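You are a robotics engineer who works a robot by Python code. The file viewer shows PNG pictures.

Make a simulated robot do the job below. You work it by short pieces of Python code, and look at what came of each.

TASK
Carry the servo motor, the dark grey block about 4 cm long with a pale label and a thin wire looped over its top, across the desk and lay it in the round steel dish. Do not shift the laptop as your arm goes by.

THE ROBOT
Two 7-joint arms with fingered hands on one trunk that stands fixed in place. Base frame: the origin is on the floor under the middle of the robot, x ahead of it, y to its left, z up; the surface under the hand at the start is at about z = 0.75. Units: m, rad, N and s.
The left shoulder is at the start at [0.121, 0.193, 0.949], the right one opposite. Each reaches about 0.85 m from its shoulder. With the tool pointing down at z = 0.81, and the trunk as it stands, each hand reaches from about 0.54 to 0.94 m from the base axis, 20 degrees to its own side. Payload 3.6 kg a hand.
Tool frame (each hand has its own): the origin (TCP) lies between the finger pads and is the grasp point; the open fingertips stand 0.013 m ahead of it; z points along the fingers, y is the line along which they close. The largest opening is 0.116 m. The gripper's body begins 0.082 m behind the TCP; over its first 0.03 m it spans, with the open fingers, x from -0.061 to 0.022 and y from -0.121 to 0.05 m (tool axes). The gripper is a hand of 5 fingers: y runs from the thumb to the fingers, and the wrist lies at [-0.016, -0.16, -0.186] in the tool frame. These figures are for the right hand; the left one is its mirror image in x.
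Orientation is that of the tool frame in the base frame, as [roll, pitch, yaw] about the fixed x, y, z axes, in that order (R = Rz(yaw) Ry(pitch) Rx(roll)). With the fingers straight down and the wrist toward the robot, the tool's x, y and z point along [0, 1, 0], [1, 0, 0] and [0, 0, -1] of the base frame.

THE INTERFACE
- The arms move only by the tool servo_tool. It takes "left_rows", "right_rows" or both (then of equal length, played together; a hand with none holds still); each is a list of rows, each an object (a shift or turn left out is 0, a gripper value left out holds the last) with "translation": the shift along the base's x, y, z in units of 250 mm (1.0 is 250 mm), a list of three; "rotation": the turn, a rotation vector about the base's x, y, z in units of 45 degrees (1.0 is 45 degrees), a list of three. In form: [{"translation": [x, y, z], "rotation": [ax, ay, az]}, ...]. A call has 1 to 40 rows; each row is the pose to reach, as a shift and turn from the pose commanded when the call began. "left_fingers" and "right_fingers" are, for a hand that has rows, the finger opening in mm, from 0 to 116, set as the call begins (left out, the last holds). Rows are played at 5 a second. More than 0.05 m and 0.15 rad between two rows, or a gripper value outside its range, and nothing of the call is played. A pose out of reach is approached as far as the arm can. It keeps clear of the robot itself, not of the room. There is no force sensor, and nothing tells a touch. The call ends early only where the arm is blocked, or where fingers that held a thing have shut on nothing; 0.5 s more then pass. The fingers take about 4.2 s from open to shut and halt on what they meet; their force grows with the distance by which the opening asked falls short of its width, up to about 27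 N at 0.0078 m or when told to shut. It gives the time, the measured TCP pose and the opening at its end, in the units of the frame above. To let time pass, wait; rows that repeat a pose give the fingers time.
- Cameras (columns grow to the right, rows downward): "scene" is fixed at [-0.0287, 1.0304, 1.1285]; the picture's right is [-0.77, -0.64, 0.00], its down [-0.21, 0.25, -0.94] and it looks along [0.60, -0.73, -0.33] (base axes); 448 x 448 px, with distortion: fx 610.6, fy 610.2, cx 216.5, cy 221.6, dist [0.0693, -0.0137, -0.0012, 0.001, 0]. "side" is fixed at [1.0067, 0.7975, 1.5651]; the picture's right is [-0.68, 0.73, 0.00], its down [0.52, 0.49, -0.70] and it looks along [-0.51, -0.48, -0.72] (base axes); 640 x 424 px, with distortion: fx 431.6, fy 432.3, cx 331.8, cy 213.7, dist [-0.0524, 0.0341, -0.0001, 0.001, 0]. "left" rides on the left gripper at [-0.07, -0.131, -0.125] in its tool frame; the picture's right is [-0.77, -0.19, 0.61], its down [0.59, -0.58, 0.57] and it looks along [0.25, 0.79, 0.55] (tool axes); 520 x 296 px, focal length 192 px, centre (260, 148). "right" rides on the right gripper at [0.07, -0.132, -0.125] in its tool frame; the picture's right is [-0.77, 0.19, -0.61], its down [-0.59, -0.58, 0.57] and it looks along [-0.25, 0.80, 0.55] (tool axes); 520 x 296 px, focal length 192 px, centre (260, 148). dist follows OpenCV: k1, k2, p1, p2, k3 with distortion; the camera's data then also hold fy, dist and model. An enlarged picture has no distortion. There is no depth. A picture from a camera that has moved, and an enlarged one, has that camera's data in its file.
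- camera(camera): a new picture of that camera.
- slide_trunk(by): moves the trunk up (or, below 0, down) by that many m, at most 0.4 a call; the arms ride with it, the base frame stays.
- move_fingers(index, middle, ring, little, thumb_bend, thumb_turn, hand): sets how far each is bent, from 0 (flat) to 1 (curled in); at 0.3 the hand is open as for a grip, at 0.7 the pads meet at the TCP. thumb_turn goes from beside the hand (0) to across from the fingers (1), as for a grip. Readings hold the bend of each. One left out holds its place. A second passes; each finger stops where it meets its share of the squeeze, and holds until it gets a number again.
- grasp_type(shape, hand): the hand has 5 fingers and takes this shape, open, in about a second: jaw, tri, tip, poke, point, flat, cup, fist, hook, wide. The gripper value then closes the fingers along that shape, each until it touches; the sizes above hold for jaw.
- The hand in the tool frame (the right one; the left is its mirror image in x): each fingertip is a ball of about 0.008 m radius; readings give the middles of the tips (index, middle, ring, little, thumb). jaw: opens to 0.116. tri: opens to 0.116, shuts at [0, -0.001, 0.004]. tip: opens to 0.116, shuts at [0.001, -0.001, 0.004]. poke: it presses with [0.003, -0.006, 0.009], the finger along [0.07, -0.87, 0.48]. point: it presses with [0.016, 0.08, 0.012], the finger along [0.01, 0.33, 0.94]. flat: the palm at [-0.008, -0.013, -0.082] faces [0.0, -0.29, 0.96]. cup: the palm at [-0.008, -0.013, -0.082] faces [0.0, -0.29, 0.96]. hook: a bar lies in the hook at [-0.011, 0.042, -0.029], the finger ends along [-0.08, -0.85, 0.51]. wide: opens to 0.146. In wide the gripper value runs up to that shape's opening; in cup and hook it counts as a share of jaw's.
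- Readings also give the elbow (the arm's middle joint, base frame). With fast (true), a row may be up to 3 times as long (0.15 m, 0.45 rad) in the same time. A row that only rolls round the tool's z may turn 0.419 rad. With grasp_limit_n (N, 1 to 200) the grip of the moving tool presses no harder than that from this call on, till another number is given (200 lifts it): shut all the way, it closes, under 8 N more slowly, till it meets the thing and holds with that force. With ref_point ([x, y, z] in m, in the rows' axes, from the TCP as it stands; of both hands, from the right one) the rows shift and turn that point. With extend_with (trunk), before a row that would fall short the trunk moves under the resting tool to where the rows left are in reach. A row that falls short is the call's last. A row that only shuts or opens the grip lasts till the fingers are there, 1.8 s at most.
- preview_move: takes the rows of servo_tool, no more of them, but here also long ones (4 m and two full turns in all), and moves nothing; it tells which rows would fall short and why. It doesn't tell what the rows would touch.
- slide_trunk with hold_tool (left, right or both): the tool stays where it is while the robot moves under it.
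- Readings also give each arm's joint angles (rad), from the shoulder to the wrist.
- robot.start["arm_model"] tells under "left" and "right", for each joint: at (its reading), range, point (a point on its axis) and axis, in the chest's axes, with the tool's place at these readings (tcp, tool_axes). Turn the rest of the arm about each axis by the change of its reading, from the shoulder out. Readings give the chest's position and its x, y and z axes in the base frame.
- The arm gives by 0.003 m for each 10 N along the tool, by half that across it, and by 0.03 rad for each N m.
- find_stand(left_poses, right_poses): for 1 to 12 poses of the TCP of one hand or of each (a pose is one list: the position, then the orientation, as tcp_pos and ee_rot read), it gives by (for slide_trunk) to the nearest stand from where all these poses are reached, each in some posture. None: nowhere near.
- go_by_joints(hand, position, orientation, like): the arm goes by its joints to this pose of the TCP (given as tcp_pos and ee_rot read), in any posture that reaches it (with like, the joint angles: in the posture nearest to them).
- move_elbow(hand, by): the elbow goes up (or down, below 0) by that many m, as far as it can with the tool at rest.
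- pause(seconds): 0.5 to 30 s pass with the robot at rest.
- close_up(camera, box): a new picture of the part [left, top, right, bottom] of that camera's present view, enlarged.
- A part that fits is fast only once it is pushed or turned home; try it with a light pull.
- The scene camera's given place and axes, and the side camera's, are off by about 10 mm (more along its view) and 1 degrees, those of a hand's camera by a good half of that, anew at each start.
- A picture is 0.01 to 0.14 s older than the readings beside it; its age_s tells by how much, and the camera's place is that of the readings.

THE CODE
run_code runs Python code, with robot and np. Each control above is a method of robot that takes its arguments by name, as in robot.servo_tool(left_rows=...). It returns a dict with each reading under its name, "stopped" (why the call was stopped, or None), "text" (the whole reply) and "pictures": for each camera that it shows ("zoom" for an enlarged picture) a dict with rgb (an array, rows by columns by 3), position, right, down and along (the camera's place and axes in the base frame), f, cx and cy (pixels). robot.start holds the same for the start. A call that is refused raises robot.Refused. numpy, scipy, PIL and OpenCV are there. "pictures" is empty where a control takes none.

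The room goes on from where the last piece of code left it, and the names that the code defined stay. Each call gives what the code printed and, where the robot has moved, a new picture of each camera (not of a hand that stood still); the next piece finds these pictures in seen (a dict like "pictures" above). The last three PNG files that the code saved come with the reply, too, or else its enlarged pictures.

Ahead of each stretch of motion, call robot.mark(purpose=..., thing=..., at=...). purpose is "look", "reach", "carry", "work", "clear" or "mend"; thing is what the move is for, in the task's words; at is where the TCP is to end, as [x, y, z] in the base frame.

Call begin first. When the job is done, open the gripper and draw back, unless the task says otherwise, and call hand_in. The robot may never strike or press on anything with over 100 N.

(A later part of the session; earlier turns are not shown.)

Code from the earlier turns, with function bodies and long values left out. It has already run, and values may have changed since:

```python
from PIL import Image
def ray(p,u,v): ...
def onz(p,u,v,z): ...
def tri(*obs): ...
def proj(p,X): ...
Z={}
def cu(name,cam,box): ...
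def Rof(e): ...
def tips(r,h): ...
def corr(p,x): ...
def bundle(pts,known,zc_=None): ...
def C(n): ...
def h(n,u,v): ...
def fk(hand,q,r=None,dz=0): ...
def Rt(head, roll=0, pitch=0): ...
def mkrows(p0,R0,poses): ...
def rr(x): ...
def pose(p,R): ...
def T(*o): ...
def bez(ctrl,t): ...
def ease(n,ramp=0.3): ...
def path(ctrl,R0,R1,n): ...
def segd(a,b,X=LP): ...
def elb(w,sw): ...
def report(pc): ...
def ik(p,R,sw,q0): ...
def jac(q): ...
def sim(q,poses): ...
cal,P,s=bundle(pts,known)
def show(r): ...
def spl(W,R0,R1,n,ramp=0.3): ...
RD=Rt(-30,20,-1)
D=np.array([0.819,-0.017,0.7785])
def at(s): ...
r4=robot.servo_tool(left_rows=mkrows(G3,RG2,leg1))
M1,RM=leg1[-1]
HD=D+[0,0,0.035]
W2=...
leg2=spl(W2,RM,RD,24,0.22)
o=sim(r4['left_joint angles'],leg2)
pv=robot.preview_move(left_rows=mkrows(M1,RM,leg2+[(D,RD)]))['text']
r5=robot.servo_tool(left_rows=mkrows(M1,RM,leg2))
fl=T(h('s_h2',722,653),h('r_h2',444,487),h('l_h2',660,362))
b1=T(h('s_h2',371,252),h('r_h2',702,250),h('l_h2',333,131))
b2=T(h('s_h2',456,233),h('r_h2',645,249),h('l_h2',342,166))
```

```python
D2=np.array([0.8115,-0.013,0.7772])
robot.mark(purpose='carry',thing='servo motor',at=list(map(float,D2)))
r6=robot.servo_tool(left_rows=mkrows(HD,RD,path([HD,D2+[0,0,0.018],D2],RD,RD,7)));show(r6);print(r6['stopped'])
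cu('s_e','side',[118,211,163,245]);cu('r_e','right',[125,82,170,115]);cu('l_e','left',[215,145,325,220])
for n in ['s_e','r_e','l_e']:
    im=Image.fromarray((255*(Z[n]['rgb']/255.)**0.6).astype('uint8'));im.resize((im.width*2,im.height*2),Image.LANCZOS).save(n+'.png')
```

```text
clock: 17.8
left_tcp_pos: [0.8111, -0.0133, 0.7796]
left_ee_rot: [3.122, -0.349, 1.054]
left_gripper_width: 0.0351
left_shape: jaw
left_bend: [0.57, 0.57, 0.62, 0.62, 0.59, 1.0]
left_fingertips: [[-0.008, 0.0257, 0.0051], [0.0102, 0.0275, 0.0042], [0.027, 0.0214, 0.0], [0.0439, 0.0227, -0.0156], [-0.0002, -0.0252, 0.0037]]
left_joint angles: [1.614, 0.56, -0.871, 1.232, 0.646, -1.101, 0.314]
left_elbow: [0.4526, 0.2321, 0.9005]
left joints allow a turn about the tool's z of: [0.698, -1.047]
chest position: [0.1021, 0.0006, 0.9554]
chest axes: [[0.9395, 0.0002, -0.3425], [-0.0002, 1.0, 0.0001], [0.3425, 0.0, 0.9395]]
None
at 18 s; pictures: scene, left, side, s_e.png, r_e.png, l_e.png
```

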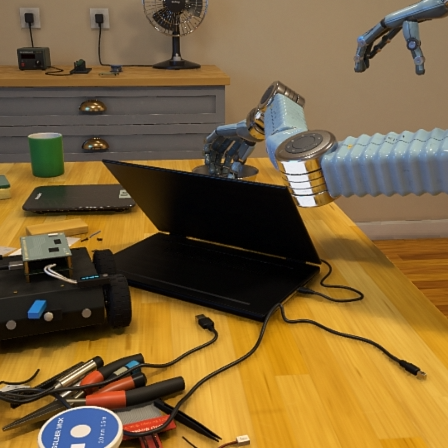

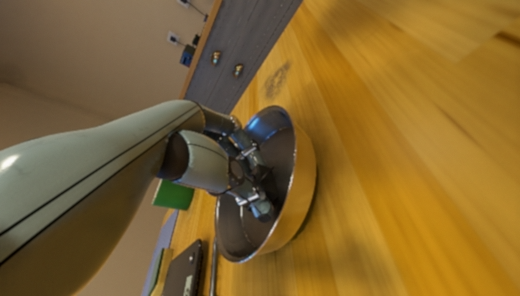

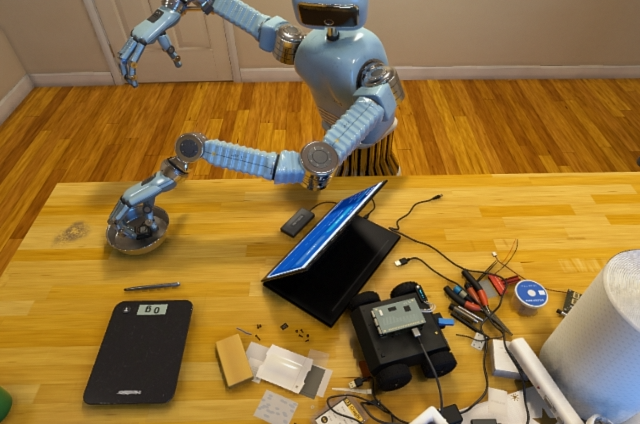

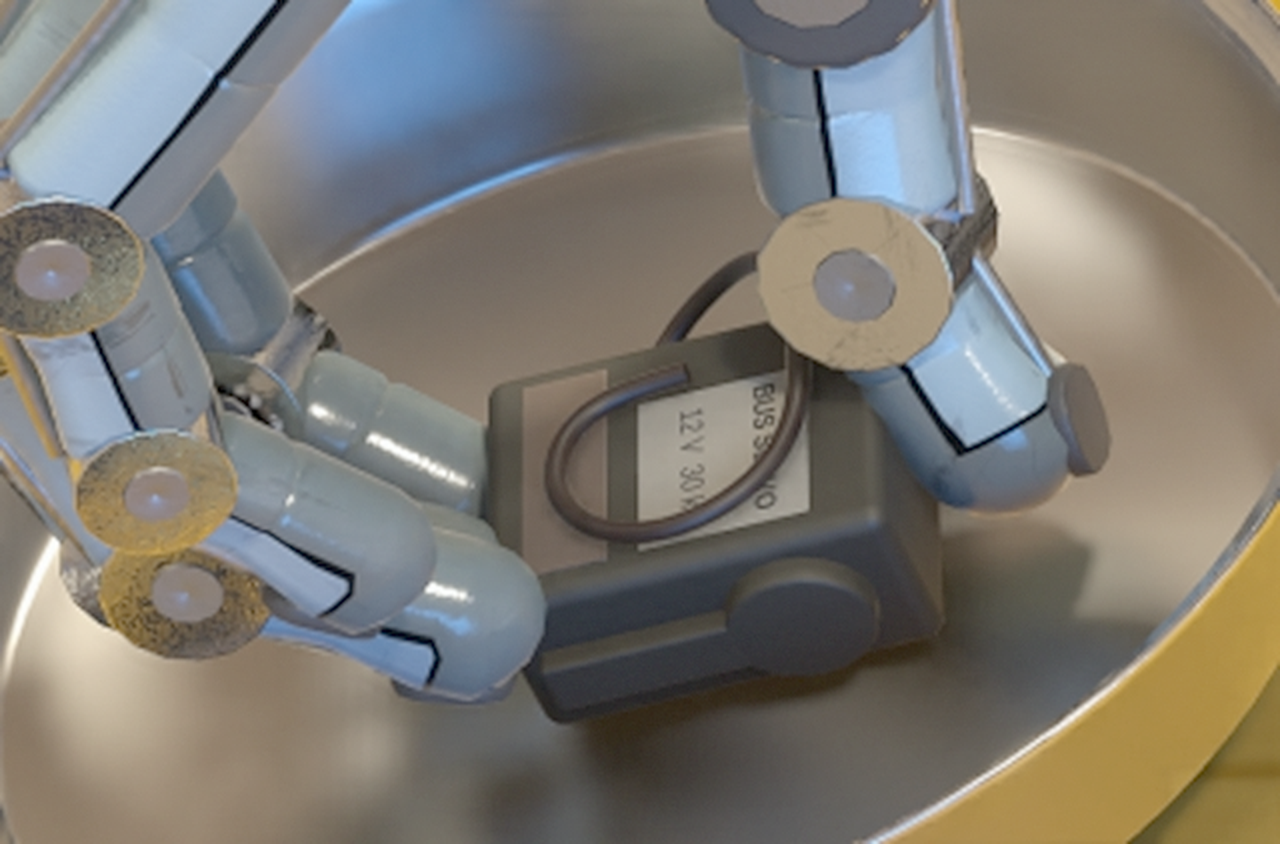

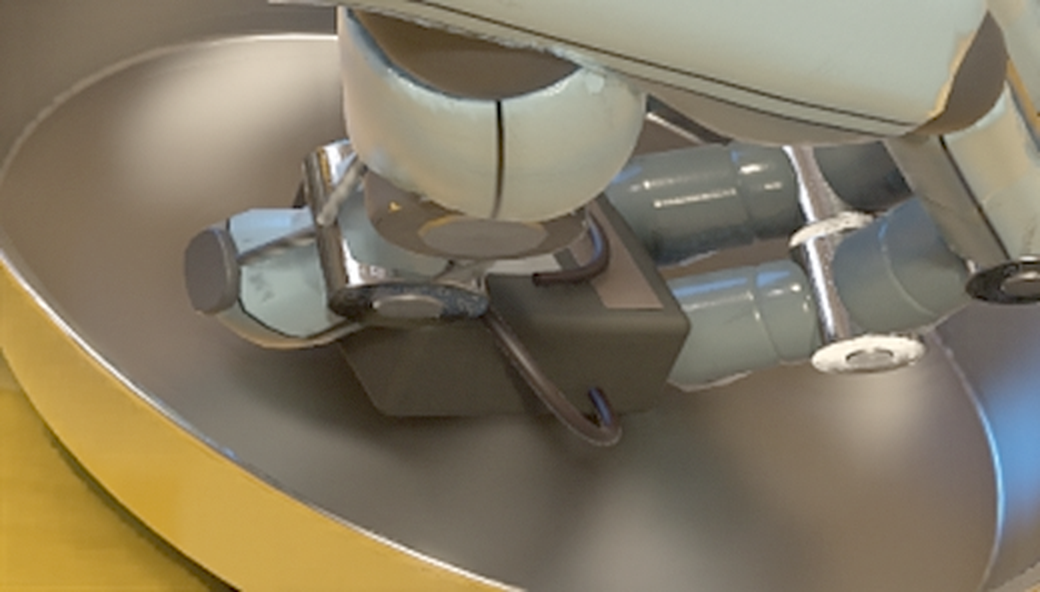

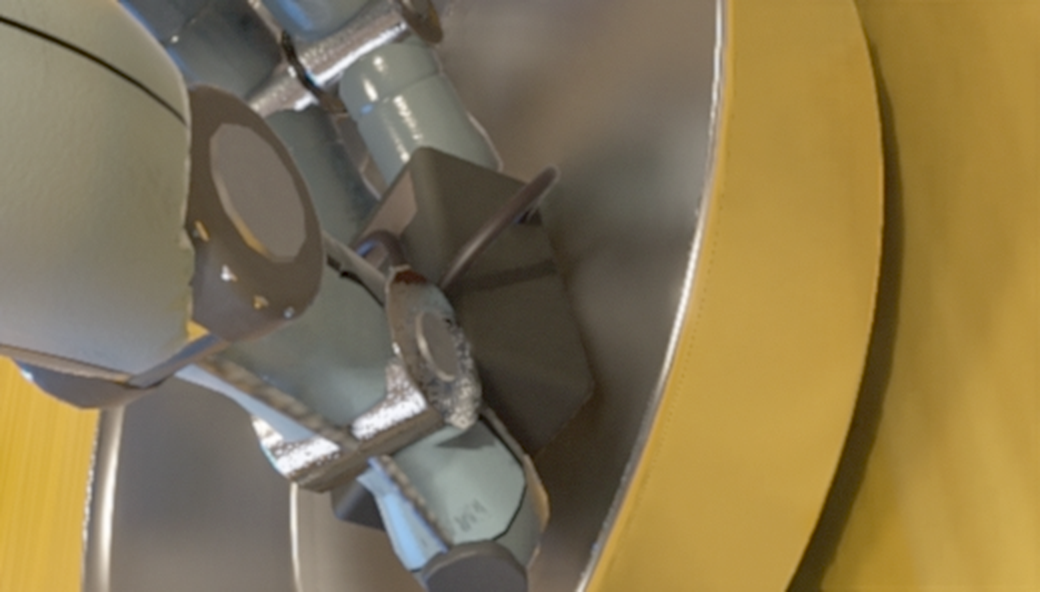

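```python
b1=T(h('s_e',522,387),h('r_e',663,308));print(b1,'gap',b1[0][2]-0.0188-0.7635)
assert b1[0][2]-0.0188-0.7635<0.002
E=D2+[-0.005,-0.015,0.14]
ret=[(D2,RD)]*2+[(D2+[0,0,0.001],RD),(D2+[0,0,0.003],RD)]+path([D2+[0,0,0.003],D2+[0,0,0.07],E],RD,RD,9)
print([round(x[2],3) for x in sim(r6['left_joint angles'],ret)])
pv=robot.preview_move(left_rows=mkrows(D2,RD,ret))['text'];assert pv.startswith('every row')
robot.mark(purpose='clear',thing='servo motor',at=list(map(float,E)))
r7=robot.servo_tool(left_rows=mkrows(D2,RD,[(D2,RD)]+ret),left_fingers=52);show(r7);print(r7['stopped'])
cu('s_f','side',[85,185,191,275]);cu('r_f','right',[100,55,205,130]);cu('s_lap2','side',[250,175,460,335])
```

```text
(array([ 0.821 , -0.0293,  0.7847]), [0.0003, 0.0003]) gap 0.0023961604160045447
Traceback (most recent call last):
  File "code26", line 3, in <module>
    assert b1[0][2]-0.0188-0.7635<0.002
           ^^^^^^^^^^^^^^^^^^^^^^^^^^^^
AssertionError
at 18 s; pictures: none, as the robot has not moved
```

```python
print('br2',T(h('s_h2',456,233),h('r_h2',645,249)),T(h('s_e',607,368),h('r_e',607,307)))
print('wire end',T(h('s_h2',540,234),h('r_h2',576,216)),T(h('s_e',688,374),h('r_e',535,279)))
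print('thumb joint',T(h('s_h2',540,234),h('r_h2',576,216))[0]-T(h('s_e',688,374),h('r_e',535,279))[0],np.array(r5['left_tcp_pos'])-r6['left_tcp_pos'])
print(fk('left',r5['left_joint angles'],r5)[0],fk('left',r6['left_joint angles'],r6)[0])
```

```text
br2 (array([ 0.8215, -0.0288,  0.8183]), [0.0003, 0.0003]) (array([ 0.814 , -0.0254,  0.7849]), [0.0002, 0.0002])
wire end (array([ 0.8164, -0.0214,  0.8198]), [0.0001, 0.0001]) (array([ 0.8092, -0.0177,  0.7859]), [0.0002, 0.0002])
thumb joint [ 0.0073 -0.0036  0.0339] [ 0.0077 -0.004   0.0363]
[ 0.8191 -0.0162  0.8142] [ 0.8106 -0.0128  0.7804]
at 18 s; pictures: none, as the robot has not moved
```

```python
E=D2+[-0.005,-0.015,0.14]
ret=[(D2,RD)]*2+[(D2+[0,0,0.001],RD),(D2+[0,0,0.003],RD)]+path([D2+[0,0,0.003],D2+[0,0,0.07],E],RD,RD,9)
print([round(x[2],3) for x in sim(r6['left_joint angles'],ret)])
pv=robot.preview_move(left_rows=mkrows(D2,RD,ret))['text'];assert pv.startswith('every row')
robot.mark(purpose='clear',thing='servo motor',at=list(map(float,E)))
r7=robot.servo_tool(left_rows=mkrows(D2,RD,ret),left_fingers=52);show(r7);print(r7['stopped'])
cu('s_f','side',[85,185,191,275]);cu('r_f','right',[100,55,205,130]);cu('s_lap2','side',[250,175,460,335])
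```

```text
[np.float64(0.114), np.float64(0.114), np.float64(0.114), np.float64(0.115), np.float64(0.117), np.float64(0.124), np.float64(0.132), np.float64(0.141), np.float64(0.15), np.float64(0.16), np.float64(0.17), np.float64(0.178), np.float64(0.181)]
clock: 21.4
left_tcp_pos: [0.8069, -0.0294, 0.9175]
left_ee_rot: [3.126, -0.348, 1.052]
left_gripper_width: 0.0532
left_shape: jaw
left_bend: [0.52, 0.52, 0.52, 0.52, 0.51, 1.0]
left_fingertips: [[-0.0088, 0.0349, 0.0055], [0.0101, 0.0334, 0.005], [0.0258, 0.034, -0.0003], [0.0434, 0.0375, -0.0157], [-0.0006, -0.0349, 0.0049]]
left_joint angles: [1.871, 0.548, -0.805, 1.126, 0.801, -1.279, 0.209]
left_elbow: [0.4589, 0.2034, 0.983]
left joints allow a turn about the tool's z of: [0.524, -1.047]
chest position: [0.1023, 0.0004, 0.9558]
chest axes: [[0.9396, 0.0001, -0.3423], [0.0, 1.0, 0.0003], [0.3423, -0.0002, 0.9396]]
None
at 21 s; pictures: scene, left, side, 154_zoom.png, 155_zoom.png, 156_zoom.png
```

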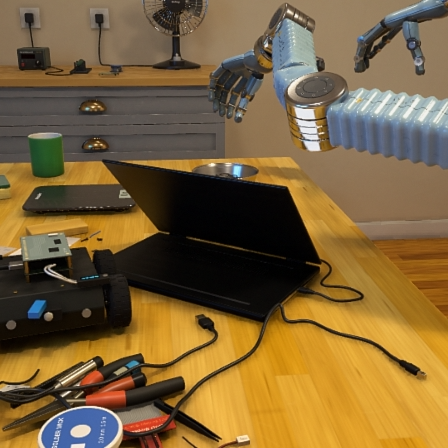

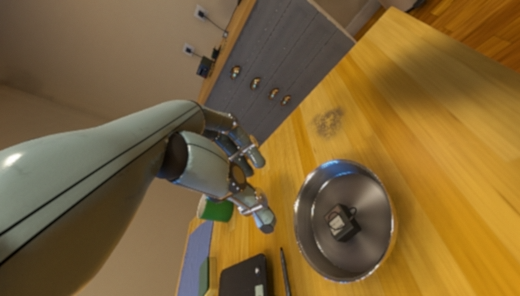

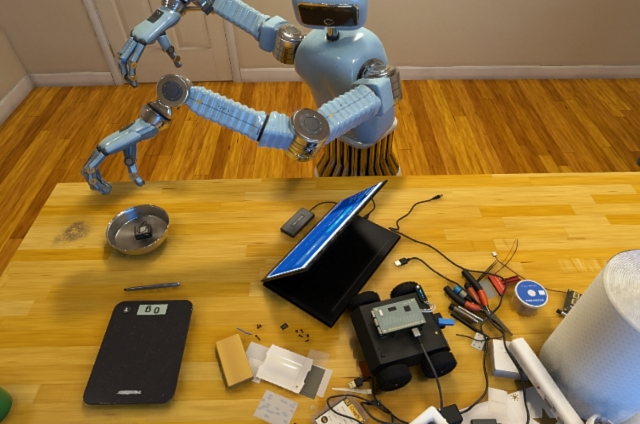

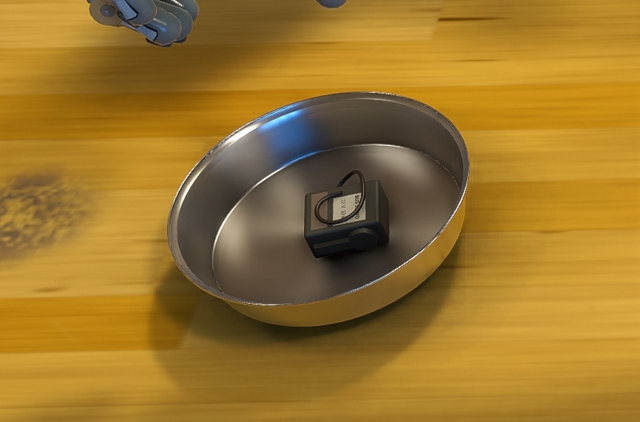

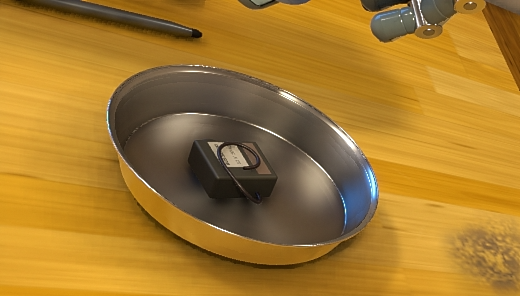

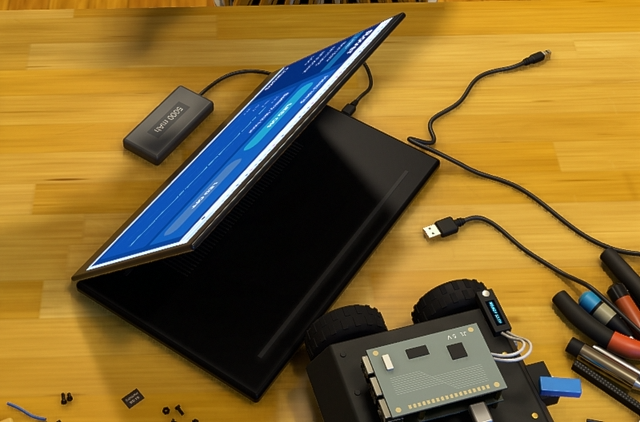

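Request:
hand_in()

```text
Handed in.
```

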